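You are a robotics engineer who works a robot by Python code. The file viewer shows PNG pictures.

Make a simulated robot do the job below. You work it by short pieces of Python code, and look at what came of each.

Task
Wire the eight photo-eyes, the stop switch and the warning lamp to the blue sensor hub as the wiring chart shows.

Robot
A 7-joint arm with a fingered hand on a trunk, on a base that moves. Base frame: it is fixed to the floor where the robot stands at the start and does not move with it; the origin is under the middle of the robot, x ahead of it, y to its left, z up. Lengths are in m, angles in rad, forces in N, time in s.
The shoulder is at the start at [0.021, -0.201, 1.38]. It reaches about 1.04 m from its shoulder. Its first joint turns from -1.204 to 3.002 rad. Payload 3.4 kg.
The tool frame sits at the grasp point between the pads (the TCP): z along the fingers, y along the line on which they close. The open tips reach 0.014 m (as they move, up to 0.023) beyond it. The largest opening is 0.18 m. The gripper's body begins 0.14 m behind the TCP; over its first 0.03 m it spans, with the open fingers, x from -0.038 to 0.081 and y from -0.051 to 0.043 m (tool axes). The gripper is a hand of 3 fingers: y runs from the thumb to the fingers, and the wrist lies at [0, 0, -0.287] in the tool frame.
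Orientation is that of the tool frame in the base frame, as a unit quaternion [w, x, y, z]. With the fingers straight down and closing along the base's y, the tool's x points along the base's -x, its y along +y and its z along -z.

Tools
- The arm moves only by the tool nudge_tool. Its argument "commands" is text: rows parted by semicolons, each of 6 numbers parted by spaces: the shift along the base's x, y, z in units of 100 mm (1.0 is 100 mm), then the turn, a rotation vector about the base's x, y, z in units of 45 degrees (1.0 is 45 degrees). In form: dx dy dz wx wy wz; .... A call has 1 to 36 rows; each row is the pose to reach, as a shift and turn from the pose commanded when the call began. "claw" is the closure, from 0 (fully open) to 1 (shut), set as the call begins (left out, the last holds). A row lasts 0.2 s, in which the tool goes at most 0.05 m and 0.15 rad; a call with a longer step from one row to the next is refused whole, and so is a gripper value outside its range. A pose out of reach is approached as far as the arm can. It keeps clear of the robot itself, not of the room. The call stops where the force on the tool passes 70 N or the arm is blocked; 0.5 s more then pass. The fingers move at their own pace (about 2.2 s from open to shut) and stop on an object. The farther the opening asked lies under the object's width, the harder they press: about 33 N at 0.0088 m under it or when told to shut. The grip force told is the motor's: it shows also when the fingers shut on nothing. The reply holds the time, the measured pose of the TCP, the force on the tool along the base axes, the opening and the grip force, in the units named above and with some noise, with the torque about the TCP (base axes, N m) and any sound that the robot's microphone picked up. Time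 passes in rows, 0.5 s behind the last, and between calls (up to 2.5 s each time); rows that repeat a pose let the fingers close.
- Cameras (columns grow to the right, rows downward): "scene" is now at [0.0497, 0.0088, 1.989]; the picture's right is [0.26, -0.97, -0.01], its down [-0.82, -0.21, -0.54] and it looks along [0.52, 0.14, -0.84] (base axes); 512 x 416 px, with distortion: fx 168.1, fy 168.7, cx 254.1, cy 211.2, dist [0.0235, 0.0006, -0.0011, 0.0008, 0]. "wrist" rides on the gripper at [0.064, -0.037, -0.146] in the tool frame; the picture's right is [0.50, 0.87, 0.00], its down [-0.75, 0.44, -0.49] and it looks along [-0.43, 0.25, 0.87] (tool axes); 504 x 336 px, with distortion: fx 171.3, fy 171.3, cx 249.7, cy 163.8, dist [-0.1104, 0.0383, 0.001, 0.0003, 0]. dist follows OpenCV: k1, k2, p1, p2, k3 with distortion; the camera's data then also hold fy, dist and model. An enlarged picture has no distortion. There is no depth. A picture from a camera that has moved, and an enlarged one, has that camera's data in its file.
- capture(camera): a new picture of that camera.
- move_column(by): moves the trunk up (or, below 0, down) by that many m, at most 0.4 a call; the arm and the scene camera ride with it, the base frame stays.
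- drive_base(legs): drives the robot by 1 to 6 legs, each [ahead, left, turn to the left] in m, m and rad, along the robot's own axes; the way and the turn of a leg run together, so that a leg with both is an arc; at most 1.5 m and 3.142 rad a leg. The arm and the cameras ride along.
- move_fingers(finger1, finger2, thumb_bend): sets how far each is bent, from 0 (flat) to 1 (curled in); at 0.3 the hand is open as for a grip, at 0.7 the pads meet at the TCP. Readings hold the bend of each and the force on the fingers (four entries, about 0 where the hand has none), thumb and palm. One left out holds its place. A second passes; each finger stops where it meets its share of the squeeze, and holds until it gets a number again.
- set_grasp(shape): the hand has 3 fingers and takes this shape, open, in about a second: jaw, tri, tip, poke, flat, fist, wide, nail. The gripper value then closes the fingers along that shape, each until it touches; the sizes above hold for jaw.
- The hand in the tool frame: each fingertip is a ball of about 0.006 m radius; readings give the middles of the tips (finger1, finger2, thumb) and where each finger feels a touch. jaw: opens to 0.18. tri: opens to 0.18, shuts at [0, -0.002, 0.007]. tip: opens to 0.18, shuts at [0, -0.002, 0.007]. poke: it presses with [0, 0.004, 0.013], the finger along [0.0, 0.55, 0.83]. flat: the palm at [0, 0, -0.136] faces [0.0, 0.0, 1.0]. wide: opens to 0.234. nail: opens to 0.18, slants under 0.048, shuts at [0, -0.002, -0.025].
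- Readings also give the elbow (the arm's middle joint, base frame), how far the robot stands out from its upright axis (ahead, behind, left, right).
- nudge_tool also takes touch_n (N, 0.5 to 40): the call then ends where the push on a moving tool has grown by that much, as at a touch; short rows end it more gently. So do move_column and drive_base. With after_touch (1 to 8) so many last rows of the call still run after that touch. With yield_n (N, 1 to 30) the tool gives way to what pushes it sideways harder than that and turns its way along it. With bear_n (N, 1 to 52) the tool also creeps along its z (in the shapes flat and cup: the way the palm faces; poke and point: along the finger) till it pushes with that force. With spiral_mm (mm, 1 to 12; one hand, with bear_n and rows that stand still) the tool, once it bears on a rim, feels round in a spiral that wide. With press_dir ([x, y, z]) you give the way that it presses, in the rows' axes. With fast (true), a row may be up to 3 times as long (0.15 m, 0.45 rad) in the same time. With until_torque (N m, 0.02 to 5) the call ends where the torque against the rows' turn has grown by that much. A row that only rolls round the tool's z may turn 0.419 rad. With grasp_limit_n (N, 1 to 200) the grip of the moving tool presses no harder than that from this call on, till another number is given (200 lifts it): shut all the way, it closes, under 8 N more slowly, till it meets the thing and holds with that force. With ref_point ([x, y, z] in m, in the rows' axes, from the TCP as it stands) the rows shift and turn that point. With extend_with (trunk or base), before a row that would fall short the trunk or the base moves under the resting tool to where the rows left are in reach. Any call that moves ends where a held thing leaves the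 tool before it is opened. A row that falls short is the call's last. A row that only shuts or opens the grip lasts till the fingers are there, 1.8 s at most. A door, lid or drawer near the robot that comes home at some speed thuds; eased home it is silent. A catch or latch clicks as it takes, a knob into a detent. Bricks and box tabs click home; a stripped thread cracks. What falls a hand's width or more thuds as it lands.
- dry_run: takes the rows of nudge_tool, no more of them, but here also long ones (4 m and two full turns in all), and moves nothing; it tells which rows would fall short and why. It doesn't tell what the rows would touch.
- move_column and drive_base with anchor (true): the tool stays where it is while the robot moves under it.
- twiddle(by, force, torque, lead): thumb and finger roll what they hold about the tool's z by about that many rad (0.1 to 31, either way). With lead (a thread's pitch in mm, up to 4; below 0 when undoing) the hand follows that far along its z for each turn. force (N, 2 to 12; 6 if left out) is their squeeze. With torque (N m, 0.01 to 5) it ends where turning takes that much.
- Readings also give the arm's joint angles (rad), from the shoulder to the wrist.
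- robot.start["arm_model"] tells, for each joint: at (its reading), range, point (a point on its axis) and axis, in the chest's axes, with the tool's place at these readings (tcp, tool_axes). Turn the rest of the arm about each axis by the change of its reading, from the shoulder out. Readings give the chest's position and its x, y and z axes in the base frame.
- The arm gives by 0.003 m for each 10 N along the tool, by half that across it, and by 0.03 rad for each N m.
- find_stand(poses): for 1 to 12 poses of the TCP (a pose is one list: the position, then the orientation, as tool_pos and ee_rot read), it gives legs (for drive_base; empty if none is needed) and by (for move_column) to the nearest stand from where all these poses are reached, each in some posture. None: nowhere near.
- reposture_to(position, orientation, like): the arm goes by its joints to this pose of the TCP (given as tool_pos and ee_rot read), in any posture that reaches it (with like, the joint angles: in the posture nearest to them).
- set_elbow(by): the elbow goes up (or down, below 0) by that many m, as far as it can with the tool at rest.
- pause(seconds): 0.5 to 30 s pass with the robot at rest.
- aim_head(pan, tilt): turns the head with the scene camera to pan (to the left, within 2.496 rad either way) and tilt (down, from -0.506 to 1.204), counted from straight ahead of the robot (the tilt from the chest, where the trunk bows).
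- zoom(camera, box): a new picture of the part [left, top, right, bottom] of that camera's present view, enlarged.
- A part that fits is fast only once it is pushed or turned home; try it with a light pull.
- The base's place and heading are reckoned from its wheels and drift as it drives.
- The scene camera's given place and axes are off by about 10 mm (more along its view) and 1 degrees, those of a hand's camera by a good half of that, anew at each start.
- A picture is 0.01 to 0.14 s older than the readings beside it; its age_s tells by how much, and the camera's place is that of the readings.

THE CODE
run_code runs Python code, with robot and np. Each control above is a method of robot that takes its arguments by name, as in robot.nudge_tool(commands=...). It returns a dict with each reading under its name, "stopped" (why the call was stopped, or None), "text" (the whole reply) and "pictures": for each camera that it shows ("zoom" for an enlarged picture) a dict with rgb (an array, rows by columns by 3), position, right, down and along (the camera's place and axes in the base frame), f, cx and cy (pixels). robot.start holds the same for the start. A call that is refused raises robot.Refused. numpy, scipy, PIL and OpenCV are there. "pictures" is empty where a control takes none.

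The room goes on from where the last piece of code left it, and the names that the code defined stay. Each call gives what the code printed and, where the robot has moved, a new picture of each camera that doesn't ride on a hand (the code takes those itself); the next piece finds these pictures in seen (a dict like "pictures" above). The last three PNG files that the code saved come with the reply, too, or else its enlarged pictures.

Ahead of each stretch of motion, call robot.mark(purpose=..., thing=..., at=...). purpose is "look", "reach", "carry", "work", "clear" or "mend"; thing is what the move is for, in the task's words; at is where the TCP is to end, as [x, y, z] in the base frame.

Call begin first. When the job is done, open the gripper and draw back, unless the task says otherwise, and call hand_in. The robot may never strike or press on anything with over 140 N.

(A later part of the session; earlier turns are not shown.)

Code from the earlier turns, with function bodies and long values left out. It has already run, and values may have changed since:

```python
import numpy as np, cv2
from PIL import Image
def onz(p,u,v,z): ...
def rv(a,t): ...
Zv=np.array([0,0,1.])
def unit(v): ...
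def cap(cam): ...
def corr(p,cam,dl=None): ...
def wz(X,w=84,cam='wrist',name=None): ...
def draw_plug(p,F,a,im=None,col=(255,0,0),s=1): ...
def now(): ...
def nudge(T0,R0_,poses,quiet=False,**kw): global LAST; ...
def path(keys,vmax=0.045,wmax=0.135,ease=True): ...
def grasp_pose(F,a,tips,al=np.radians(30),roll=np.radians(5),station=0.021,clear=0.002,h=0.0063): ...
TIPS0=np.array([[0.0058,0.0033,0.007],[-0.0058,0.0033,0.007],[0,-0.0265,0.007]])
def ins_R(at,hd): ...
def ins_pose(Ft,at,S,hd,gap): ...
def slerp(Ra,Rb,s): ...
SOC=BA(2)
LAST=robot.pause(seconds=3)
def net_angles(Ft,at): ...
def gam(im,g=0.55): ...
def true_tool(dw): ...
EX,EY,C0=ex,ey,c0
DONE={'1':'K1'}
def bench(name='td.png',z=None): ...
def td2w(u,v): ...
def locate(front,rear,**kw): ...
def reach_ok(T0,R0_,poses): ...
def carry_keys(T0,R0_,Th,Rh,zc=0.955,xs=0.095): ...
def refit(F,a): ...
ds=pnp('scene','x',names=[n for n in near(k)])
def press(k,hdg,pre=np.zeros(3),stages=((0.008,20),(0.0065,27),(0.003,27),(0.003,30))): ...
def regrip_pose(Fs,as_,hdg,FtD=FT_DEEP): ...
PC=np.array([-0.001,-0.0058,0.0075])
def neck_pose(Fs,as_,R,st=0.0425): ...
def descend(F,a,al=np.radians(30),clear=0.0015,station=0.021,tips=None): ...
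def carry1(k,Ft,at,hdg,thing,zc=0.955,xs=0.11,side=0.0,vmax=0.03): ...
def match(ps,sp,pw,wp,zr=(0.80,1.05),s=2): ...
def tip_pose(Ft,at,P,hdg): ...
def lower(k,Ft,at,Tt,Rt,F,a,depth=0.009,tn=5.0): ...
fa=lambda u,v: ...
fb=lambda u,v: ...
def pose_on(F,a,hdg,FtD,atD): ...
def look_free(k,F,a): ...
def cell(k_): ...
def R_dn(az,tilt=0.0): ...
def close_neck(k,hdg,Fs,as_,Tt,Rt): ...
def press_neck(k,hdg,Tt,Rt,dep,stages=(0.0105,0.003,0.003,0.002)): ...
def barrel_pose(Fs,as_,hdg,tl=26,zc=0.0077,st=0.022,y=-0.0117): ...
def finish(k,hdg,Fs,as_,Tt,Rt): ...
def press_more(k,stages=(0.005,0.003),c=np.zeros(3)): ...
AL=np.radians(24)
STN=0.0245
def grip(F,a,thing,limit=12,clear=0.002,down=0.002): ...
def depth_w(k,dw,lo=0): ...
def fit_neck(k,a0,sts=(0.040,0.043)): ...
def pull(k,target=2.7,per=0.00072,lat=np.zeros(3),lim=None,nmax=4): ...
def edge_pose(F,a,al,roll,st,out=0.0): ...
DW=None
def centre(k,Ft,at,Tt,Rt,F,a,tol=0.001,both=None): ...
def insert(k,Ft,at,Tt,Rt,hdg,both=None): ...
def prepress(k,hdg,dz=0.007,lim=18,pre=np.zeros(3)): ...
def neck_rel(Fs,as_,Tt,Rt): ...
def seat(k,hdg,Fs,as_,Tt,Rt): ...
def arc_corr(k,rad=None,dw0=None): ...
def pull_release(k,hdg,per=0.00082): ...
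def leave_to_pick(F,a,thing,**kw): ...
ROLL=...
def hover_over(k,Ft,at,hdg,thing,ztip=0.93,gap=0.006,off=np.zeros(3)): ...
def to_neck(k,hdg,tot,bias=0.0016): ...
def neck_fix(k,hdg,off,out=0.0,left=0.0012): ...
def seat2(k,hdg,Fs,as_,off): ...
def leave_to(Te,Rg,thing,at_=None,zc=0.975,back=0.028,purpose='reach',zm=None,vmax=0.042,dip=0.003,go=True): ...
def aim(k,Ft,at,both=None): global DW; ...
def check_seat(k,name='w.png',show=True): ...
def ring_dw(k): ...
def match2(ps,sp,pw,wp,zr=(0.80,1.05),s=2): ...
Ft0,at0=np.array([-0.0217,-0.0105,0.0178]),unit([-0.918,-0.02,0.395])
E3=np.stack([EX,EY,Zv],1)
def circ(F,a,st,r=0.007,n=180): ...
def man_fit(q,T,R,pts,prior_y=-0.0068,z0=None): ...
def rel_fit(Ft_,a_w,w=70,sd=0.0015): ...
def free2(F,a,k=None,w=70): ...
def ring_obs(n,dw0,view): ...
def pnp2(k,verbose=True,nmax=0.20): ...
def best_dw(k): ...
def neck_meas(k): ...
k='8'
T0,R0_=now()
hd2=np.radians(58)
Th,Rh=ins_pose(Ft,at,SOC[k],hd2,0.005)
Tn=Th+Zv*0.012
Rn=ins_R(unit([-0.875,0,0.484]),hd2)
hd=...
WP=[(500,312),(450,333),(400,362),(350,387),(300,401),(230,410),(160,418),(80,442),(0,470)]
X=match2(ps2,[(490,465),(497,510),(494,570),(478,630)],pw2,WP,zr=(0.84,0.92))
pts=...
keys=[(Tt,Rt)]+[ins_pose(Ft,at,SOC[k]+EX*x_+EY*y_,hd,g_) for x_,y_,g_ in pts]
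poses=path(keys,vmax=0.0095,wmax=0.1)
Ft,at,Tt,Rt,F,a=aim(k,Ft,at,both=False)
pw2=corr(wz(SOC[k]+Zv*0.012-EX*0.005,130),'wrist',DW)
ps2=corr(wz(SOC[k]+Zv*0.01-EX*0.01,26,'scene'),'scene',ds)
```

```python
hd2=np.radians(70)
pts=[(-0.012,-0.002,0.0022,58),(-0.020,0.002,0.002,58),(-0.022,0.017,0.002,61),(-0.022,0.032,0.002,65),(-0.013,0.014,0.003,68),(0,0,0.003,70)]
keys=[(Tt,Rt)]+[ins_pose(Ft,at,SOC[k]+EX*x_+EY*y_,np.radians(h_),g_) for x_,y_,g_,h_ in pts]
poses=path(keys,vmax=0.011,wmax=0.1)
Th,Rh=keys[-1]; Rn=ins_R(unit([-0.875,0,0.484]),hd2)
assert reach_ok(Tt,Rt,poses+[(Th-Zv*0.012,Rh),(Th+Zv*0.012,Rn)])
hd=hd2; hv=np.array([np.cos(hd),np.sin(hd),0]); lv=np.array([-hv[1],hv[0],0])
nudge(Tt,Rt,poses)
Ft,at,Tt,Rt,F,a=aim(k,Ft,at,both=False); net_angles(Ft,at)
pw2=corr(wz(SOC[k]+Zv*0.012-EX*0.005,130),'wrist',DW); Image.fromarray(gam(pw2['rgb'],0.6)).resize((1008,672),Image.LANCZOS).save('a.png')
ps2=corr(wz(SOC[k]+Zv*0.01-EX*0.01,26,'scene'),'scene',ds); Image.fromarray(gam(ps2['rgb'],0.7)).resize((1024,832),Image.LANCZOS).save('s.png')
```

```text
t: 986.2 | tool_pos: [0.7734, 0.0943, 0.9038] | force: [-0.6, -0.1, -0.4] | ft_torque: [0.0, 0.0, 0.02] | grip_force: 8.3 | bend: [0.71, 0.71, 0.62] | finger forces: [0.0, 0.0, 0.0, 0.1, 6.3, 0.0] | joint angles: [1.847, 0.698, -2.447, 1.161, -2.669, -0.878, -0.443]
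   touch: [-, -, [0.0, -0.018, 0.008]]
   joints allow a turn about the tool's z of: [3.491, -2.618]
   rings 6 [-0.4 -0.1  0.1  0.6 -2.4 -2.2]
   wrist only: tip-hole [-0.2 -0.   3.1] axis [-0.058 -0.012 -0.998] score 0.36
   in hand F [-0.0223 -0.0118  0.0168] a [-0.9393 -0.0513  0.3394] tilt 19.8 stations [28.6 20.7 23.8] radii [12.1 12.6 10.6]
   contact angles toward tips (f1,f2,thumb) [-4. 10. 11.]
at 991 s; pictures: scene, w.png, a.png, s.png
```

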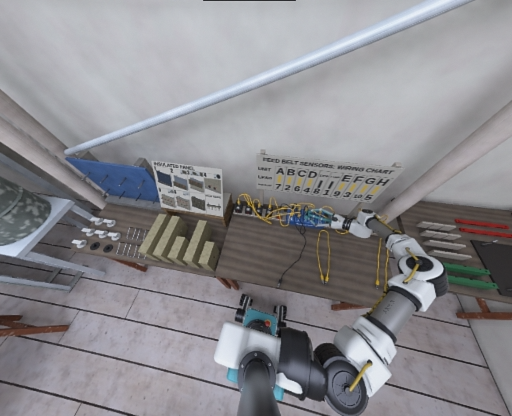

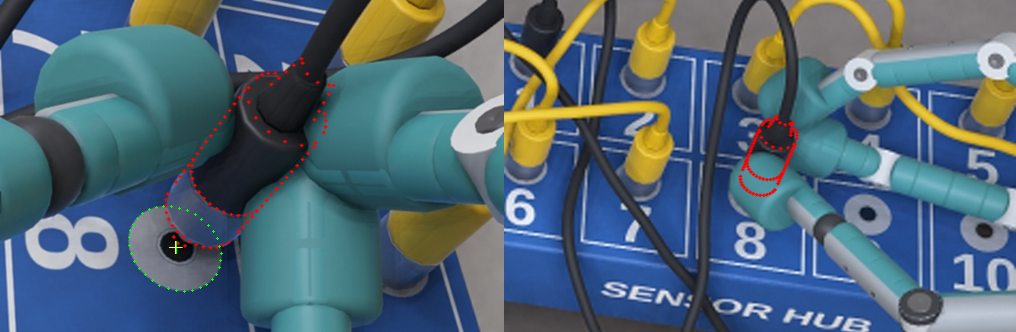

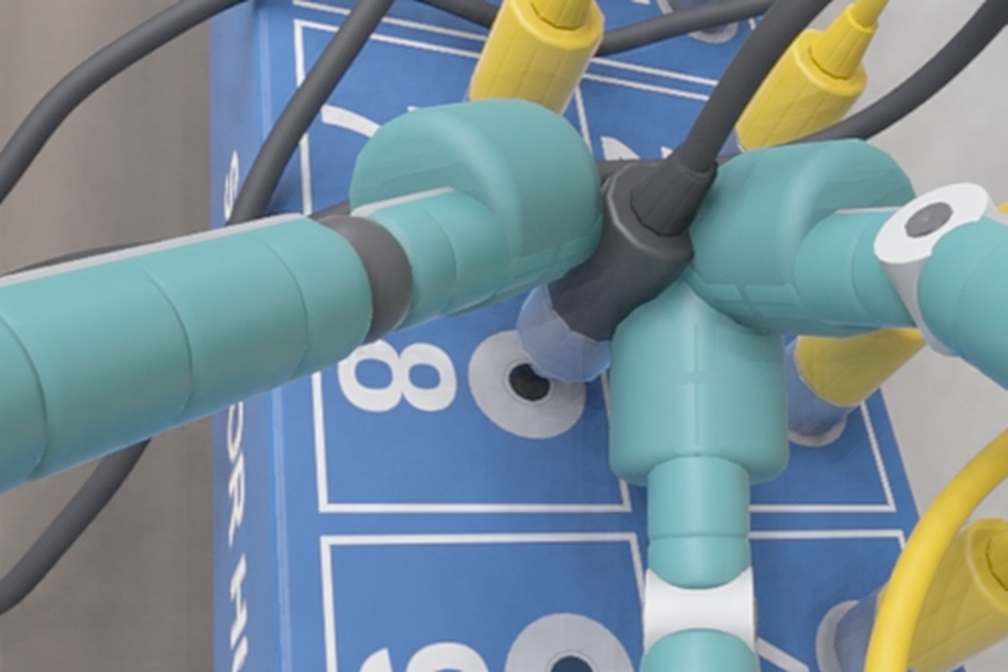

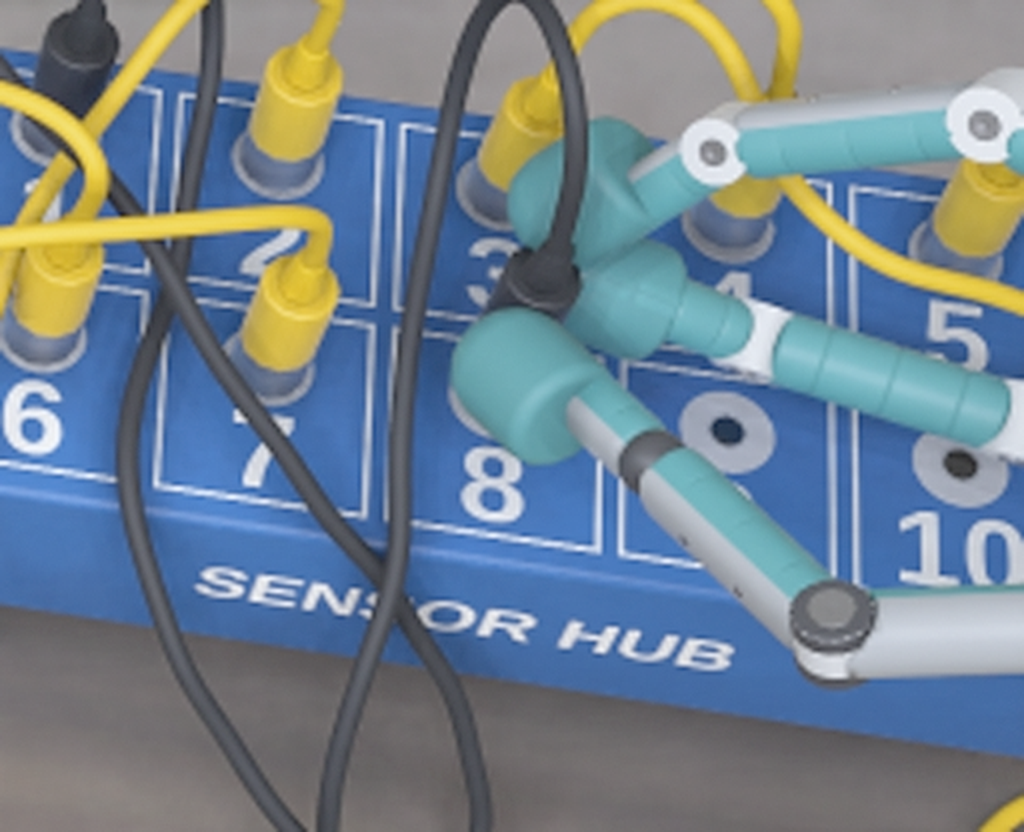

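```python
Fs,as_,dep,Tt,Rt=insert(k,Ft,at,Tt,Rt,hd,both=False)
if dep>2.5 and -as_[2]>np.cos(np.radians(6)):
    tot=prepress(k,hd,dz=0.0065,lim=14,pre=np.clip(as_*[1,1,0]*0.02,-0.001,0.001))
    Fs,as_,dep,Tt,Rt=check_seat(k)
```

```text
rings 6 [ 0.4  0.8  0.1 -0.6 -1.7 -2.3]
   wrist only: tip-hole [0.8 0.6 1.3] axis [ 0.036  0.029 -0.999] score 0.36
   in hand F [-0.0222 -0.0113  0.0174] a [-0.9263 -0.0178  0.3763] tilt 22.1 stations [28.2 20.4 24.3] radii [12.6 12.8 10.2]
   contact angles toward tips (f1,f2,thumb) [-6.  9. 10.]
stopped: stopped in row 4: the force on the tool changed by as much as was asked; the commanded pose now lies on the row's line, as far along as the tool got | t: 992.9 | tool_pos: [0.7707, 0.0931, 0.8993] | force: [-1.1, -1.3, 2.7] | ft_torque: [0.03, 0.07, -0.01] | grip_force: 12.0 | bend: [0.71, 0.71, 0.62] | finger forces: [0.0, 0.0, 0.0, 0.0, 10.0, 0.1] | joint angles: [1.801, 0.709, -2.409, 1.127, -2.67, -0.916, -0.51]
   touch: [-, -, [-0.0001, -0.0177, 0.0075]]
   joints allow a turn about the tool's z of: [3.491, -2.443]
   stopped in row 4: the force on the tool changed by as much as was asked; the commanded pose now lies on the row's line, as far along as the tool got
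   rings 8 [-0.   1.1 -0.2  0.2 -1.3 -0.6]
   standing in 8 depth mm 3.7 axis [ 0.027  0.005 -1.   ] lean 1.6 score [0.33, 0.2]
   in hand F [-0.0234 -0.0111  0.0185] a [-0.9358 -0.0168  0.3521] tilt 20.6 stations [29.4 23.2 25.7] radii [11.9 11.4 10.6]
   contact angles toward tips (f1,f2,thumb) [ 0. 14. 16.]
t: 993.7 | tool_pos: [0.7695, 0.0933, 0.8986] | force: [-1.1, -1.0, 8.6] | ft_torque: [0.1, 0.06, 0.03] | grip_force: 13.9 | bend: [0.7, 0.71, 0.62] | finger forces: [0.0, 0.1, 0.0, 0.0, 11.6, 0.1] | joint angles: [1.789, 0.709, -2.402, 1.121, -2.667, -0.922, -0.515]
   touch: [-, -, [0.0002, -0.0179, 0.007]]
   joints allow a turn about the tool's z of: [3.491, -2.443]
   rings 8 [ 0.4  0.4  0.2  1.5 -1.7 -2.4]
   standing in 8 depth mm 4.1 axis [ 0.048  0.    -0.999] lean 2.7 score [0.32, 0.22]
   in hand F [-0.0218 -0.0108  0.0177] a [-0.9367  0.0028  0.3501] tilt 20.5 stations [28.4 21.  24.2] radii [11.9 11.3 10.3]
   contact angles toward tips (f1,f2,thumb) [-0. 13. 16.]
at 994 s; pictures: scene, w.png
```

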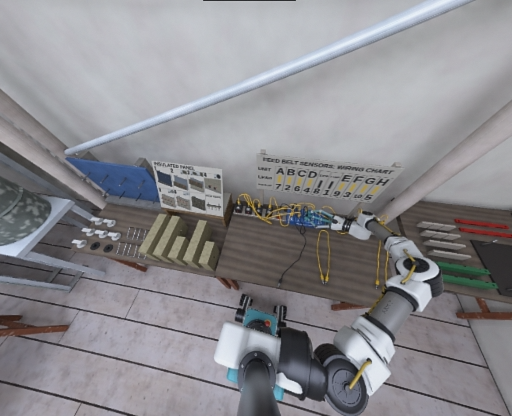

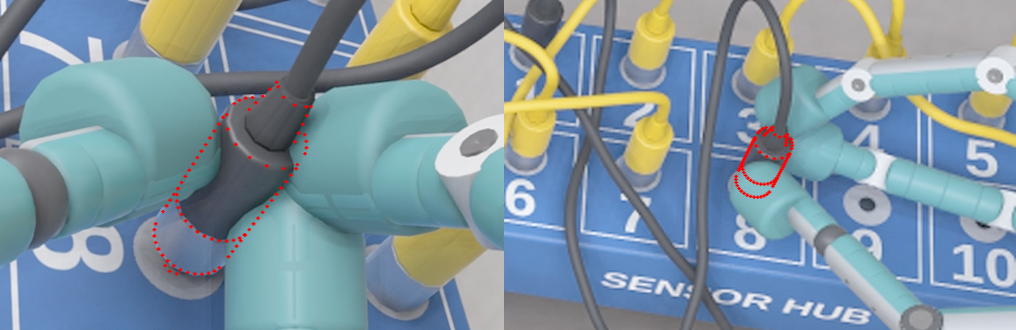

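```python
Fs,as_,dep,Tt,Rt,off=to_neck(k,hd,tot,bias=0.0005); print(LAST['stopped'],LAST['joint angles'])
q2=corr(wz(SOC[k]+Zv*0.03,16,'scene'),'scene',ds); Image.fromarray(draw_plug(q2,Fs,as_,gam(q2['rgb'],0.7))).save('s.png')
```

```text
t: 995.5 | tool_pos: [0.7706, 0.093, 0.9001] | force: [-0.4, -1.1, 0.2] | mean force: [-0.05, -0.26, -0.6] | ft_torque: [-0.04, -0.01, 0.02] | grip_force: 0.1 | bend: [0.7, 0.7, 0.61] | finger forces: [0.1, 0.0, 0.0, 0.1, 0.1, 0.0] | joint angles: [1.803, 0.71, -2.409, 1.133, -2.67, -0.915, -0.511]
   tips [[0.0066, 0.0027, 0.0066], [-0.006, 0.0028, 0.0071], [0.0001, -0.0257, 0.0065]] gap 0.0152
   rings 7 [ 0.1 -0.7 -0.2  0.6 -2.  -1.6]
   standing in 8 depth mm 3.9 axis [ 0.014 -0.016 -1.   ] lean 1.2 score [0.48, 0.26]
   in hand F [-0.0242 -0.0115  0.0186] a [-0.9438 -0.0249  0.3296] tilt 19.2 stations [33.4 21.3 26.6] radii [13.4 14.6 15.3]
   contact angles toward tips (f1,f2,thumb) [ 3. 15. 19.]
   rings 7 [-0.1  0.6  0.6  0.2 -1.3 -0.4]
   standing in 8 depth mm 3.6 axis [ 0.014 -0.019 -1.   ] lean 1.4 score [0.44, 0.21]
   in hand F [-0.0391 -0.0059  0.0265] a [-0.8823  0.0174  0.4704] tilt 28.1 stations [49.5 38.2 44.3] radii [10.3  9.5 19. ]
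   contact angles toward tips (f1,f2,thumb) [-26.  -1.  -3.]
   free fit [-0.0394 -0.0057  0.0262] [-0.8963  0.0181  0.4431] 0.48 neck offset tool [-0.3 -0.7 -0.1] world [-0.7 -0.  -0.2]
   neck outward -0.6 left 0.7 up -0.2
None [1.986, 0.651, -2.552, 1.253, -2.724, -0.798, -0.342]
at 997 s; pictures: scene, w.png, s.png
```

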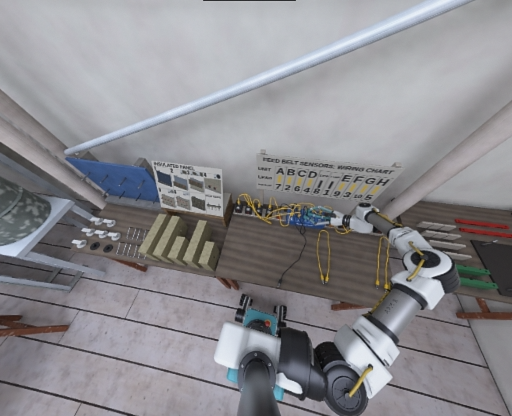

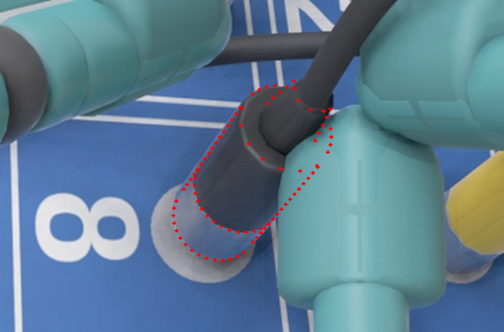

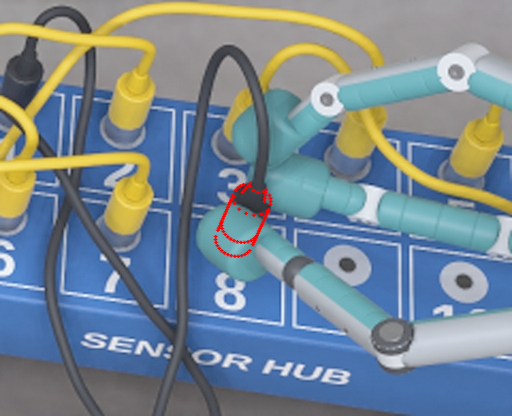

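```python
def thumb_ang():
    t=LAST.get('touch'); tp=np.array(LAST['fingertips'])
    try:
        import re
        m=re.findall(r'\[([-\d., ]+)\]\]',[l for l in LAST['text'].split('\n') if l.startswith('touch')][0]); c=np.array([float(v) for v in m[0].split(',')])
        d=c-tp[2]; return round(float(np.degrees(np.arctan2(d[2]*0.875+d[0]*0.484,d[1]))))
    except Exception as e: return None
def seat3(k,hdg,as_,off):
    hv=np.array([np.cos(hdg),np.sin(hdg),0]); lv=np.array([-hv[1],hv[0],0])
    T0,R0_=now(); d=Zv*(off[2] if abs(off[2])>0.0015 else 0)
    nudge(T0,R0_,[(T0+d,R0_)]*6,claw=1.0,grasp_limit_n=10,quiet=True); tp=np.array(LAST['fingertips']); g=tp[1,1]-tp[2,1]
    print('   closed',LAST['fingertips'],'gap %.1f'%(g*1000),LAST['finger forces'][4],LAST['force'],'thumb angle',thumb_ang())
    dw=best_dw(k); Tt,Rt=true_tool(dw); q=corr(wz(SOC[k]+Zv*0.02,84),'wrist',dw); Image.fromarray(gam(q['rgb'],0.7)).save('w.png')
    if g<0.0128 or LAST['finger forces'][4]<1.5: raise RuntimeError('neck not held')
    yn=(tp[1,1]+tp[2,1])/2-0.0003
    c2=(neck_pose(SOC[k],-Zv,Rt)-Tt)*[1,1,0]+lv*(yn-PC[1])-hv*(off@hv); c1=as_*[1,1,0]*0.047+lv*(off@lv+(yn-PC[1])); cc=(c1+c2)/2
    print('   upright by lean',(c1*1000).round(1),'by pose',(c2*1000).round(1))
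    T0,R0_=now(); robot.mark(purpose='work',thing='press plug home in socket '+k,at=(T0+cc-Zv*0.008).tolist())
    d=-Zv*0.0085-hv*0.0006
    nudge(T0,R0_,[(T0+cc*min(1,2*s)+d*s**1.4,R0_) for s in (0.2,0.4,0.6,0.8,1)]); ang=thumb_ang(); print('  ',LAST['fingertips'],'thumb angle',ang)
    snap='snap' in str(LAST.get('heard')); tp=np.array(LAST['fingertips']); g=tp[1,1]-tp[2,1]
    if not snap and g>0.0135 and ang is not None and abs(ang)<32:
        snap=press_more(k,stages=(0.0058,0.003),c=-hv*0.0004); print('  ',LAST['fingertips'],thumb_ang())
    dw=best_dw(k); Fs,as_,dep,sc_,q=depth_w(k,dw,lo=3); print('   depth',round(dep,1),round(sc_,2),as_)
    Image.fromarray(draw_plug(q,Fs,as_,gam(q['rgb']))).save('s.png'); print('   SNAP',snap)
    return snap
snap=seat3(k,hd,as_,off)
```

```text
closed [[0.0039, 0.0007, 0.007], [-0.0027, 0.0025, 0.0071], [-0.0004, -0.0127, 0.0067]] gap 15.2 4.1 [0.5, 0.2, 0.4] thumb angle 8
   rings 7 [-0.1  0.8  0.7  0.3 -1.1 -0.5]
   upright by lean [-0.4 -0.5  0. ] by pose [-0.6 -1.   0. ]
t: 999.7 | tool_pos: [0.7683, 0.0976, 0.9148] | force: [-0.2, -0.6, 11.3] | ft_torque: [0.12, 0.03, -0.04] | grip_force: 10.5 | bend: [0.71, 0.71, 0.66] | finger forces: [0.0, 0.0, 0.0, 0.0, 5.7, 0.0] | joint angles: [1.969, 0.653, -2.543, 1.237, -2.723, -0.806, -0.351]
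   touch: [-, -, [0.0001, -0.0092, 0.0067]]
   joints allow a turn about the tool's z of: [3.316, -2.618]
   [[0.0039, 0.0007, 0.007], [-0.0024, 0.002, 0.0068], [-0.0004, -0.0127, 0.0067]] thumb angle 4
t: 1000.4 | tool_pos: [0.767, 0.0976, 0.9101] | force: [-0.4, -0.1, 12.4] | ft_torque: [0.08, 0.02, 0.01] | grip_force: 9.7 | bend: [0.71, 0.71, 0.66] | finger forces: [0.0, 0.0, 0.0, 0.1, 5.8, 0.1] | joint angles: [1.957, 0.654, -2.539, 1.232, -2.721, -0.806, -0.36]
   touch: [-, -, [0.0007, -0.0087, 0.0074]]
   joints allow a turn about the tool's z of: [3.316, -2.618]
   heard: snap
   [[0.0039, 0.0007, 0.007], [-0.0024, 0.002, 0.0068], [-0.0004, -0.0127, 0.0067]] 16
   rings 7 [-0.5 -0.3  0.6 -0.2 -1.1 -1. ]
   depth 9.9 0.39 [-0.032  -0.0204 -0.9993]
   SNAP True
at 1000 s; pictures: scene, w.png, s.png
```

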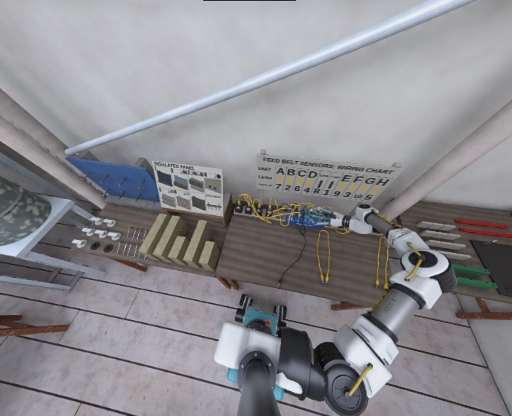

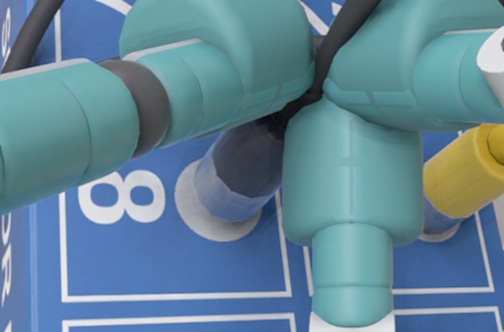

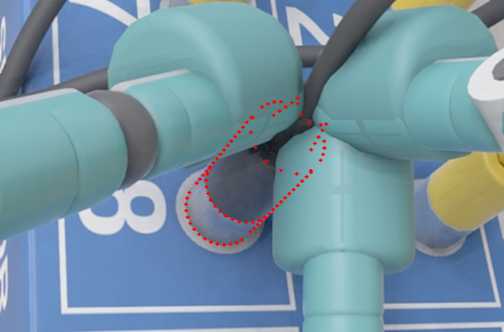

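```python
r=pull_release(k,hd); print(r)
if r[1]>9: DONE['8']='K2'
out=bench()
```

```text
pull [ 0.6 -0.5 -1.2] [0.6, -0.5, -1.2] [0.7656, 0.0976, 0.9143] 1.5 None
t: 1004.0 | tool_pos: [0.7643, 0.0978, 0.9149] | force: [0.3, 0.2, 0.3] | mean force: [0.18, -0.04, -0.08] | ft_torque: [-0.03, -0.02, -0.02] | grip_force: 0.0 | bend: [0.7, 0.7, 0.61] | finger forces: [0.0, 0.0, 0.1, 0.0, 0.0, 0.0] | joint angles: [1.984, 0.656, -2.553, 1.26, -2.724, -0.796, -0.349]
   tips [[0.0065, 0.0028, 0.0067], [-0.0056, 0.0038, 0.0069], [0.0002, -0.0262, 0.0075]] gap 0.0151
   rings 8 [ 0.6 -0.2 -0.3 -0.9 -2.4 -2.3]
   depth 10.2 0.45 [ 0.0082 -0.0591 -0.9982]
(np.float64(-1.2), np.float64(10.187562316406334))
at 1004 s; pictures: scene, w.png, td.png
```

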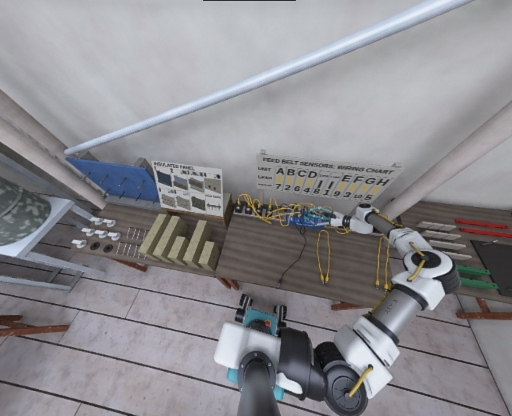

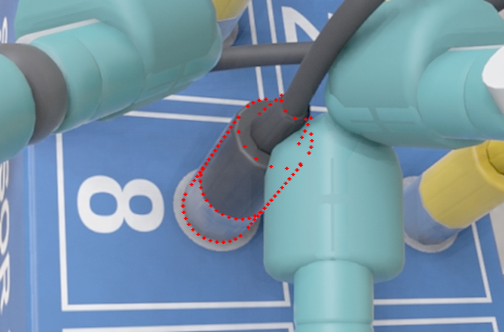

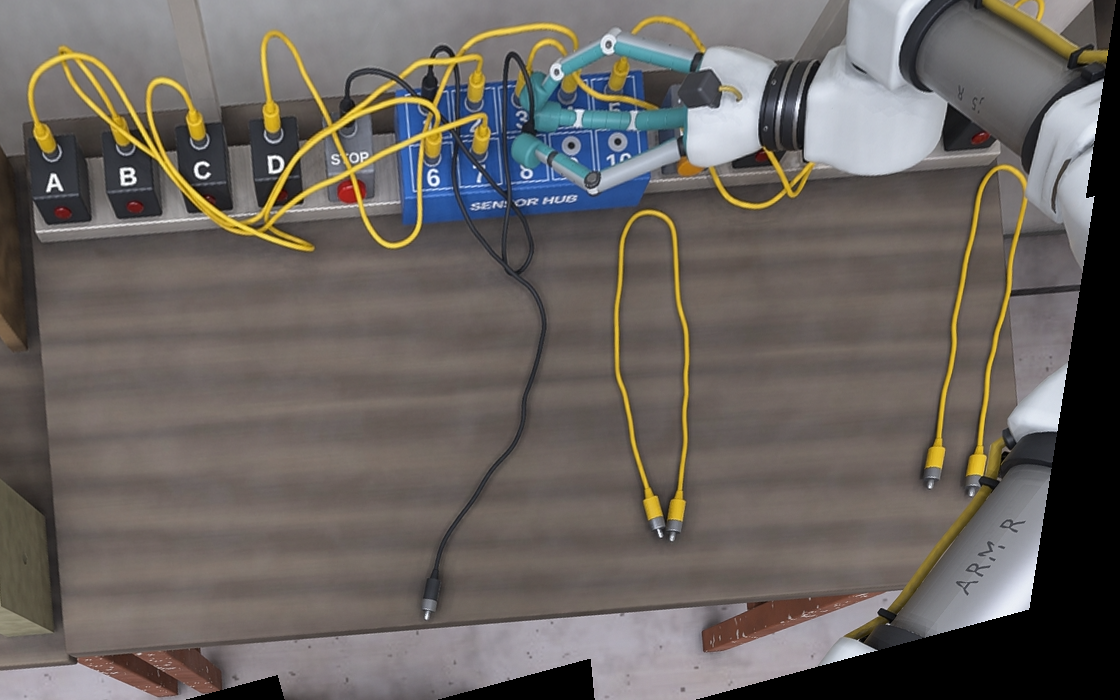

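```python
Fp,ap=locate((429,609),(433,578))
thing='free plug of the port 1 lead'
Tg,Rg=grasp_pose(Fp,ap,TIPS0,al=AL,roll=ROLL,clear=0.002,h=0.006,station=STN)
poses=leave_to(Tg+Zv*0.025,Rg,thing,Tg,go=False,zc=0.955,dip=0.0)
T0,R0_=now()
for hdd in (10,20,30):
    Th,Rh=ins_pose(Ft0,at0,SOC['LAMP'],np.radians(hdd),0.01); keys=carry_keys(Tg,Rg,Th,Rh,0.95,0.11)
    print(hdd,reach_ok(T0,R0_,poses+[(Tg,Rg)]+keys+[(Th+Zv*0.04,Rh),(Th,Rh),(Th-Zv*0.02,Rh)]))
```

```text
scene fit [0.339  0.1922 0.8078] [-0.9835  0.1807  0.    ] 0.48
chart gap 61 rows 20
DRY: would fall short: row 5, 6, 7, 8, 9, 10, 11, 12, 13, 14, 15, 16, 17, 18, 19, 20 (row 5: joint 3, 5 at its end (1 is at the shoulder); short by 0.039 m and 0.122 rad; another posture of the arm reaches the last pose; with extend_with the robot looks for a place from which the rows are in reach)
fingertips at the last pose, as now bent (base frame): [[0.365, 0.171, 0.834], [0.355, 0.173, 0.839], [0.365, 0.202, 0.833]]
Traceback (most recent call last):
  File "code379", line 5, in <module>
    poses=leave_to(Tg+Zv*0.025,Rg,thing,Tg,go=False,zc=0.955,dip=0.0)
  File "code287", line 8, in leave_to
    if not reach_ok(T0,R0_,poses): raise RuntimeError('reach')
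                                   ^^^^^^^^^^^^^^^^^^^^^^^^^^^
RuntimeError: reach
at 1004 s; pictures: scene, s.png
```

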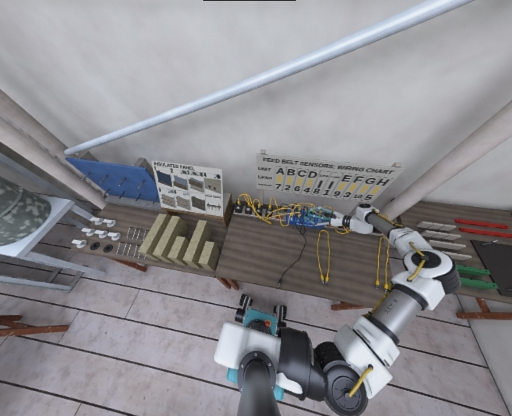

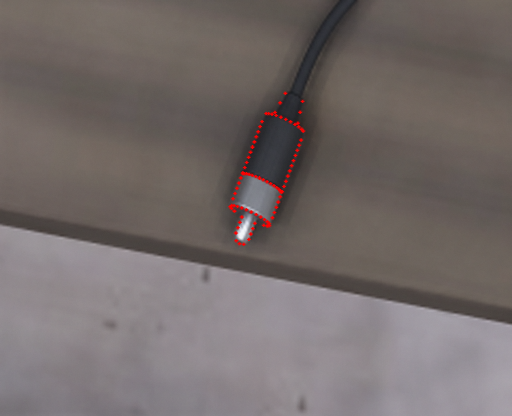

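```python
T0,R0_=now(); Te=Tg+Zv*0.025
b1=T0-hv*0.012-lv*0.002; b2=T0-hv*0.026-lv*0.001+Zv*0.006-EX*0.004
found=None
for ydeg,pm in ((42,[0.70,0.075,0.945]),(42,[0.73,0.07,0.945]),(50,[0.70,0.075,0.945]),(42,[0.68,0.08,0.93])):
    Ry=rv(Zv,np.radians(-ydeg))@R0_
    m2=np.array(pm)+(Te-np.array(pm))*0.7; m2[2]=0.90
    poses=[(T0+(b1-T0)*0.4,R0_),(b1,R0_),(b2,R0_)]+path([(b2,R0_),(np.array(pm),Ry),(m2,slerp(Ry,Rg,0.75)),(Te,Rg)],vmax=0.042)
    ok=reach_ok(T0,R0_,poses+[(Tg,Rg)]); print(ydeg,pm,len(poses),ok)
    if ok: found=poses; break
if found:
    for hdd in (10,20,30):
        Th,Rh=ins_pose(Ft0,at0,SOC['LAMP'],np.radians(hdd),0.01); keys=carry_keys(Tg,Rg,Th,Rh,0.95,0.11)
        print(hdd,reach_ok(T0,R0_,found+[(Tg,Rg)]+keys+[(Th+Zv*0.04,Rh),(Th,Rh),(Th-Zv*0.02,Rh)]))
```

```text
42 [0.7, 0.075, 0.945] 23 True
10 True
20 True
30 True
at 1004 s; pictures: scene
```

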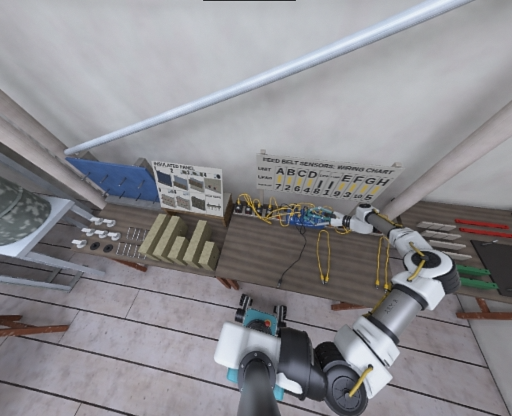

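```python
robot.mark(purpose='reach',thing=thing,at=Tg.tolist()); nudge(T0,R0_,found)
F2,a2,s=refit(Fp,ap); print(LAST['fingertips'])
z=corr(wz([0.76,0.0,0.87],90,'scene'),'scene',ds); Image.fromarray(z['rgb']).resize((1024,832),Image.LANCZOS).save('s.png')
```

```text
t: 1009.1 | tool_pos: [0.3625, 0.1748, 0.8428] | force: [-0.1, 0.4, -0.1] | ft_torque: [-0.02, 0.02, -0.04] | grip_force: 0.1 | bend: [0.7, 0.7, 0.61] | finger forces: [0.0, 0.0, 0.0, 0.0, 0.0, 0.0] | joint angles: [1.723, 0.609, -2.047, 1.946, -1.225, 1.3, -0.178]
   joints allow a turn about the tool's z of: [3.316, -2.793]
hover fit [0.3389 0.1928 0.8078] [-0.9807  0.1957  0.    ] 0.49 shift [-0.1  0.6  0. ]
[[0.0065, 0.0028, 0.0067], [-0.0056, 0.0038, 0.0069], [0.0002, -0.0262, 0.0075]]
at 1009 s; pictures: scene, w.png, s.png
```

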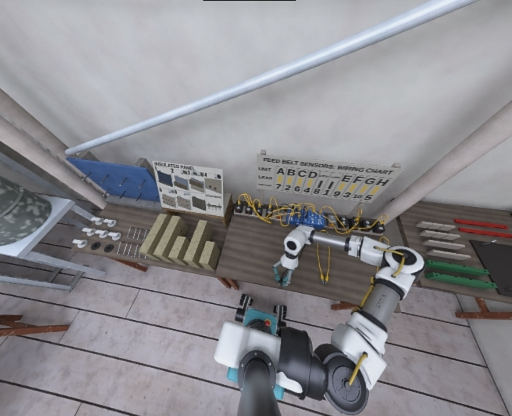

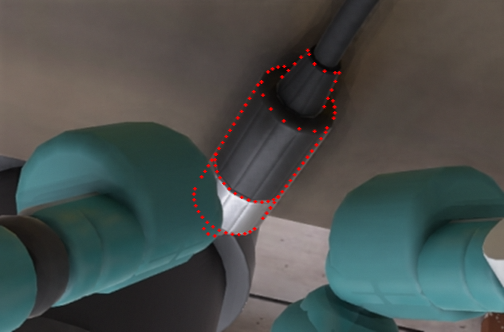

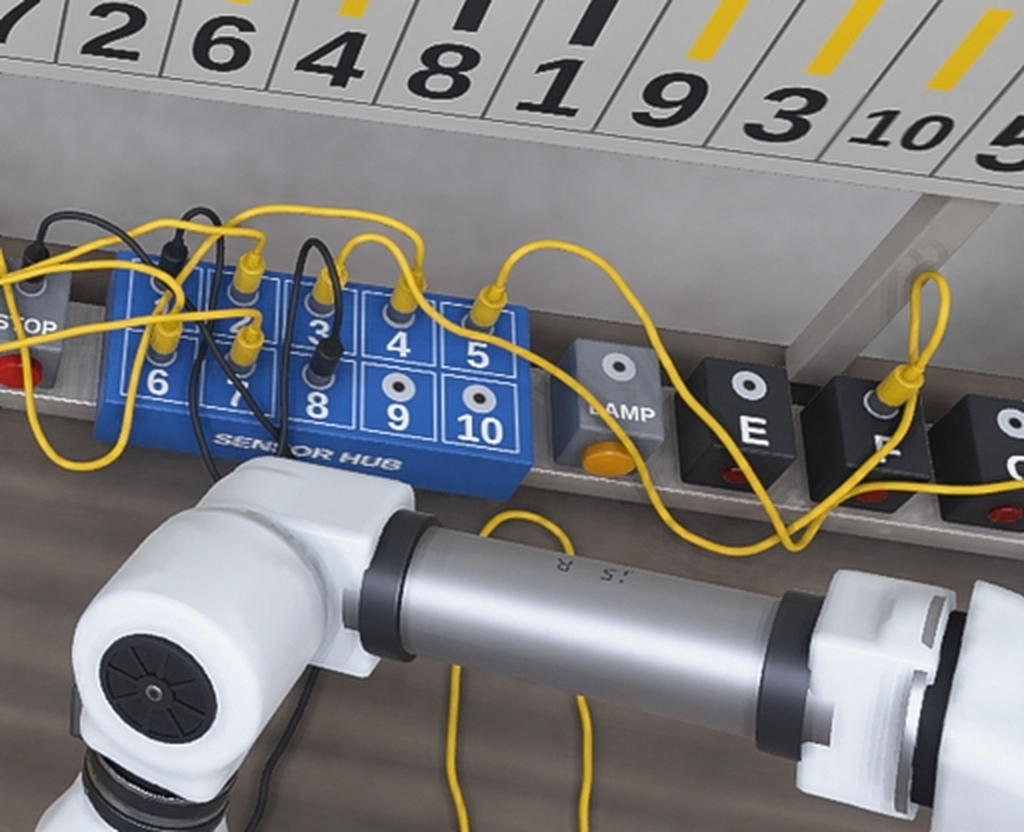

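```python
Ft,at=grip(F2,a2,thing,down=0.0025)
k='LAMP'; hd=np.radians(6); thing='plug of the port 1 lead to the lamp'
Ft,at=carry1(k,Ft,at,hd,thing,zc=0.945,xs=0.09,side=0.0,vmax=0.03)
dw=best_dw(k)
pw=corr(cap('wrist'),'wrist',dw); Image.fromarray(gam(pw['rgb'],0.7)).resize((1008,672),Image.LANCZOS).save('a.png')
ps=corr(wz([0.76,0.02,0.87],80,'scene'),'scene',ds); Image.fromarray(ps['rgb']).resize((1024,832),Image.LANCZOS).save('s.png')
```

```text
wrist fit [0.3389 0.1928 0.8078] [-0.9807  0.1953  0.    ] 0.49 shift [-0. -0.  0.]
stopped: stopped in row 9: the force on the tool changed by as much as was asked; the commanded pose now lies on the row's line, as far along as the tool got | t: 1011.4 | tool_pos: [0.3648, 0.1796, 0.8185] | force: [0.9, 0.1, 3.1] | ft_torque: [0.09, -0.02, -0.01] | grip_force: 2.0 | bend: [0.7, 0.7, 0.62] | finger forces: [0.0, 0.1, 0.0, 0.0, 3.6, 0.1] | joint angles: [1.716, 0.59, -2.087, 1.923, -1.232, 1.248, -0.182]
   touch: [-, -, [0.0043, -0.0283, 0.0155]]
   joints allow a turn about the tool's z of: [3.316, -2.793]
   stopped in row 9: the force on the tool changed by as much as was asked; the commanded pose now lies on the row's line, as far along as the tool got
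   off [0.8 1.1 0.5]
t: 1012.4 | tool_pos: [0.3638, 0.1794, 0.8164] | force: [0.0, 0.2, 3.0] | mean force: [0.2, 0.69, 2.59] | ft_torque: [0.06, 0.03, 0.01] | grip_force: 11.6 | bend: [0.71, 0.71, 0.63] | finger forces: [0.0, 0.0, 0.0, 0.0, 12.0, 0.0] | joint angles: [1.712, 0.588, -2.089, 1.92, -1.234, 1.246, -0.183]
   touch: [-, -, [-0.0001, -0.0169, 0.0075]]
   joints allow a turn about the tool's z of: [3.316, -2.793]
   in hand F [-0.0231 -0.0095  0.0173] a [-0.9171  0.0079  0.3987] tilt 23.5 stations [28.7 21.  25.4] radii [11.7 11.4 11.3]
   score 0.39
   contact angles toward tips (f1,f2,thumb) [-12.   5.   3.]
   tips [[0.0041, 0.0016, 0.0069], [-0.0032, 0.0019, 0.007], [0.0003, -0.0194, 0.0061]]
t: 1017.6 | tool_pos: [0.7188, -0.0753, 0.9414] | force: [-0.6, -0.6, 0.3] | ft_torque: [-0.03, -0.04, 0.02] | grip_force: 8.5 | bend: [0.71, 0.71, 0.63] | finger forces: [0.1, 0.0, 0.0, 0.0, 7.8, 0.0] | joint angles: [1.52, 1.374, -1.693, 2.115, -2.866, 0.667, -0.213]
   touch: [-, -, [-0.0004, -0.0163, 0.0068]]
   joints allow a turn about the tool's z of: [3.491, -2.793]
   in hand F [-0.023  -0.0098  0.018 ] a [-0.9242  0.0073  0.3819] tilt 22.5 stations [28.9 21.1 25.5] radii [11.8 11.8 11.1]
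   score 0.42
   contact angles toward tips (f1,f2,thumb) [-6. 10.  9.]
   turned in hand by 1.0
   rings 7 [-0.2 -1.   1.1  0.5 -0.8  0.1]
at 1018 s; pictures: scene, w.png, a.png, s.png
```

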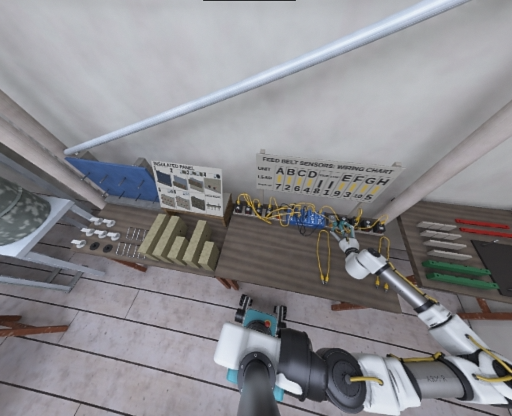

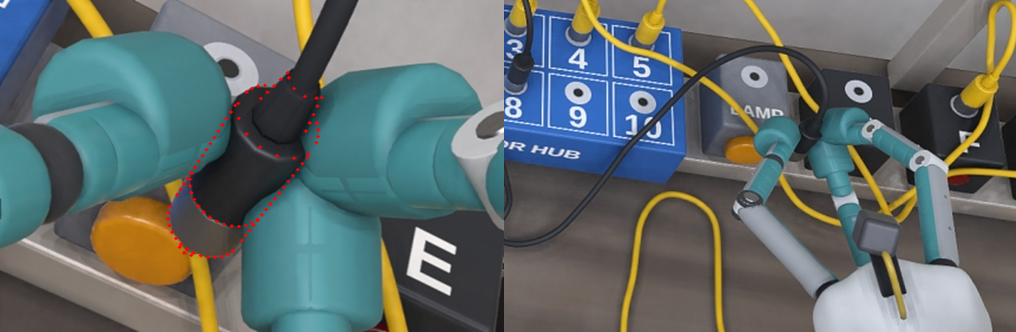

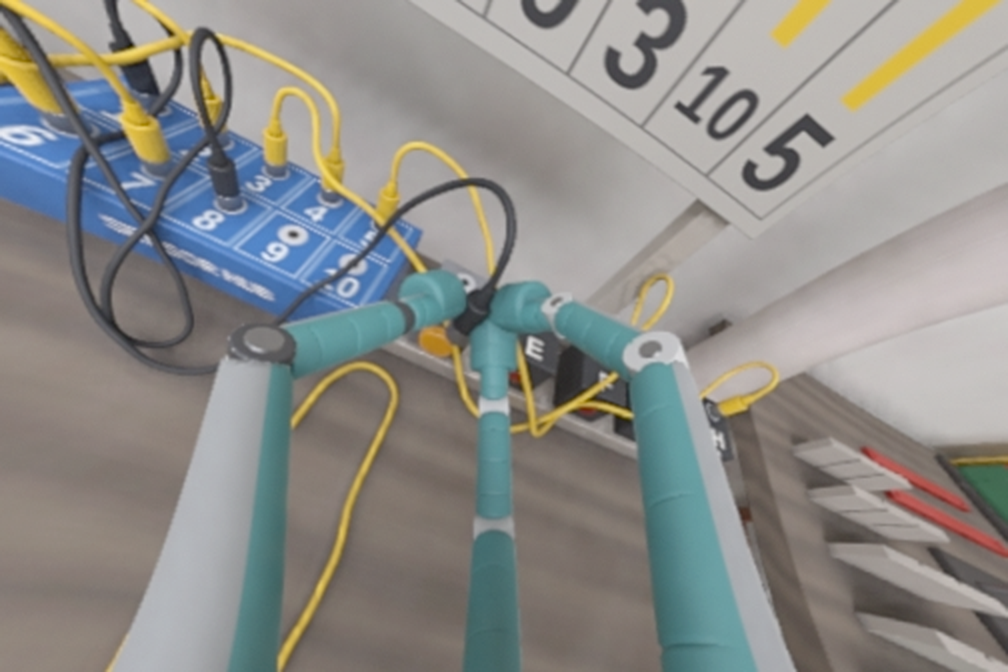

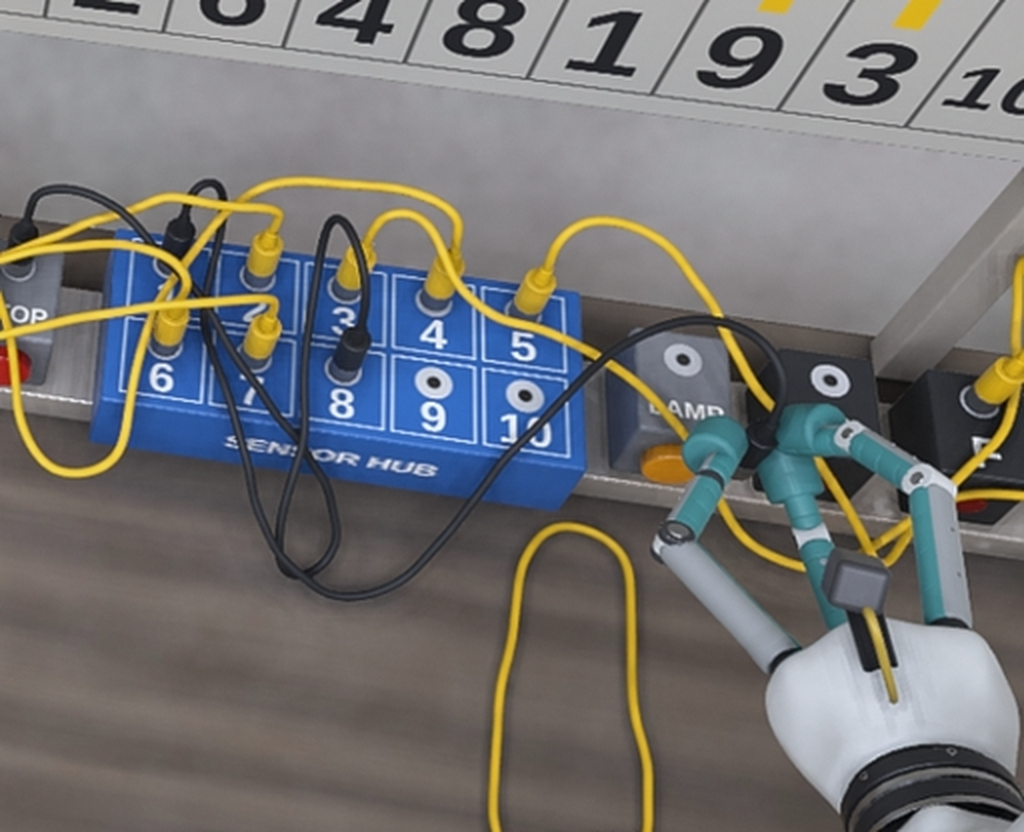

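```python
hd=np.radians(20); hv=np.array([np.cos(hd),np.sin(hd),0]); lv=np.array([-hv[1],hv[0],0])
Ft,at,Tt,Rt,F,a=hover_over(k,Ft,at,hd,thing,ztip=0.903,gap=0.006); net_angles(Ft,at)
s1=wz(SOC[k]+Zv*0.02-EX*0.03+EY*0.04,56,'scene'); Image.fromarray(s1['rgb']).resize((1024,832),Image.LANCZOS).save('s.png')
```

```text
chart gap 77 rows 8
t: 1019.6 | tool_pos: [0.809, -0.069, 0.9076] | force: [0.1, -0.6, 0.7] | ft_torque: [0.01, 0.02, 0.0] | grip_force: 8.4 | bend: [0.71, 0.71, 0.63] | finger forces: [0.0, 0.0, 0.1, 0.0, 7.8, 0.0] | joint angles: [1.581, 1.187, -1.852, 1.616, -2.51, 0.108, -0.632]
   touch: [-, -, [-0.0003, -0.017, 0.0069]]
   joints allow a turn about the tool's z of: [4.538, -2.793]
   rings 9 [-1.2 -0.7  0.9  0.  -0.6  0.3]
   wrist only: tip-hole [2.1 1.2 5.4] axis [ 0.027  0.014 -1.   ] score 0.33
   in hand F [-0.0227 -0.0098  0.0186] a [-0.912   0.0079  0.4102] tilt 24.2 stations [28.8 21.1 25.6] radii [11.8 11.9 11. ]
   contact angles toward tips (f1,f2,thumb) [-7. 10.  9.]
at 1020 s; pictures: scene, w.png, s.png
```

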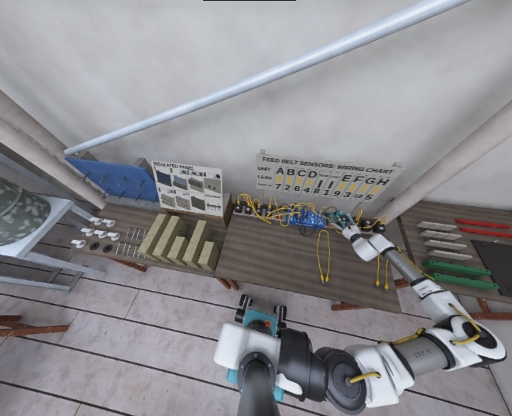

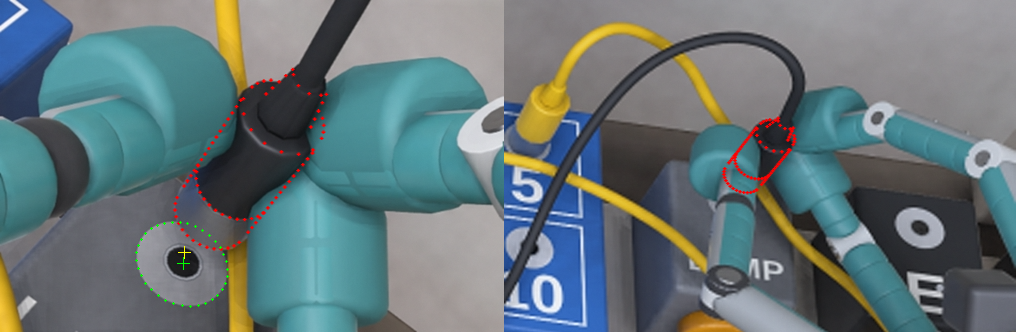

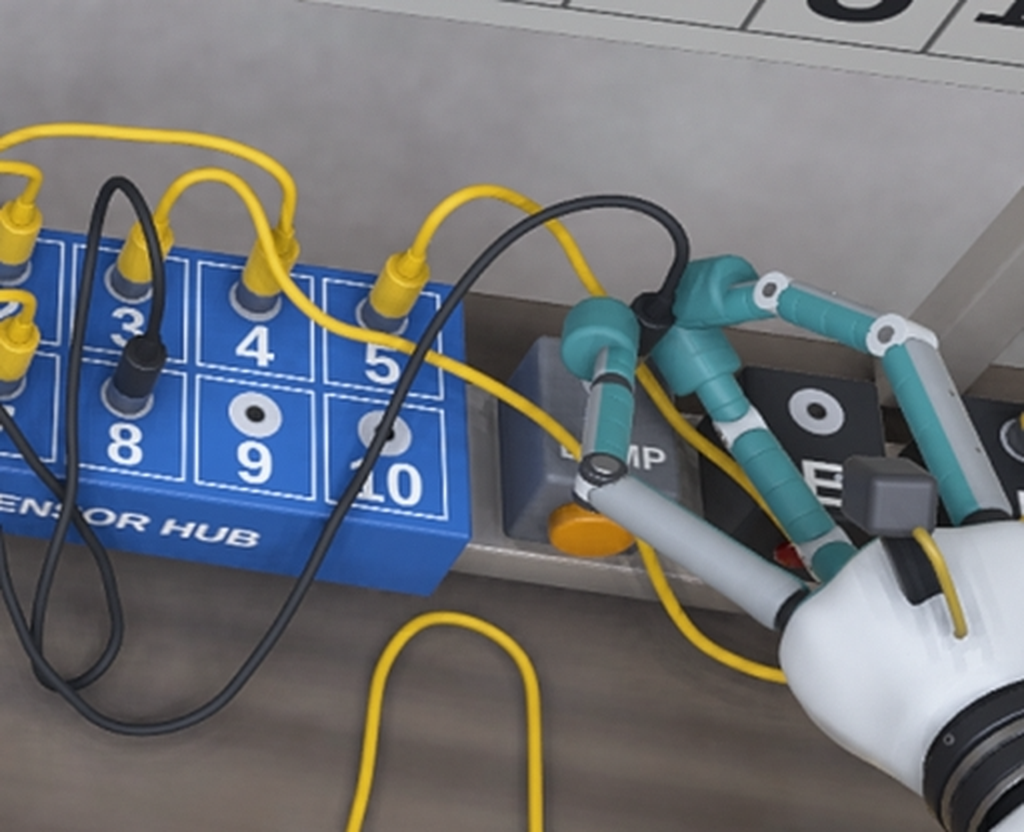

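```python
pw2=corr(wz(SOC[k]+Zv*0.012,130),'wrist',DW); Image.fromarray(gam(pw2['rgb'],0.7)).resize((1008,672),Image.LANCZOS).save('a.png')
ps2=corr(wz(SOC[k]+Zv*0.01,26,'scene'),'scene',ds); Image.fromarray(gam(ps2['rgb'],0.8)).resize((1024,832),Image.LANCZOS).save('s.png')
```

```text
at 1020 s; pictures: a.png, s.png
```

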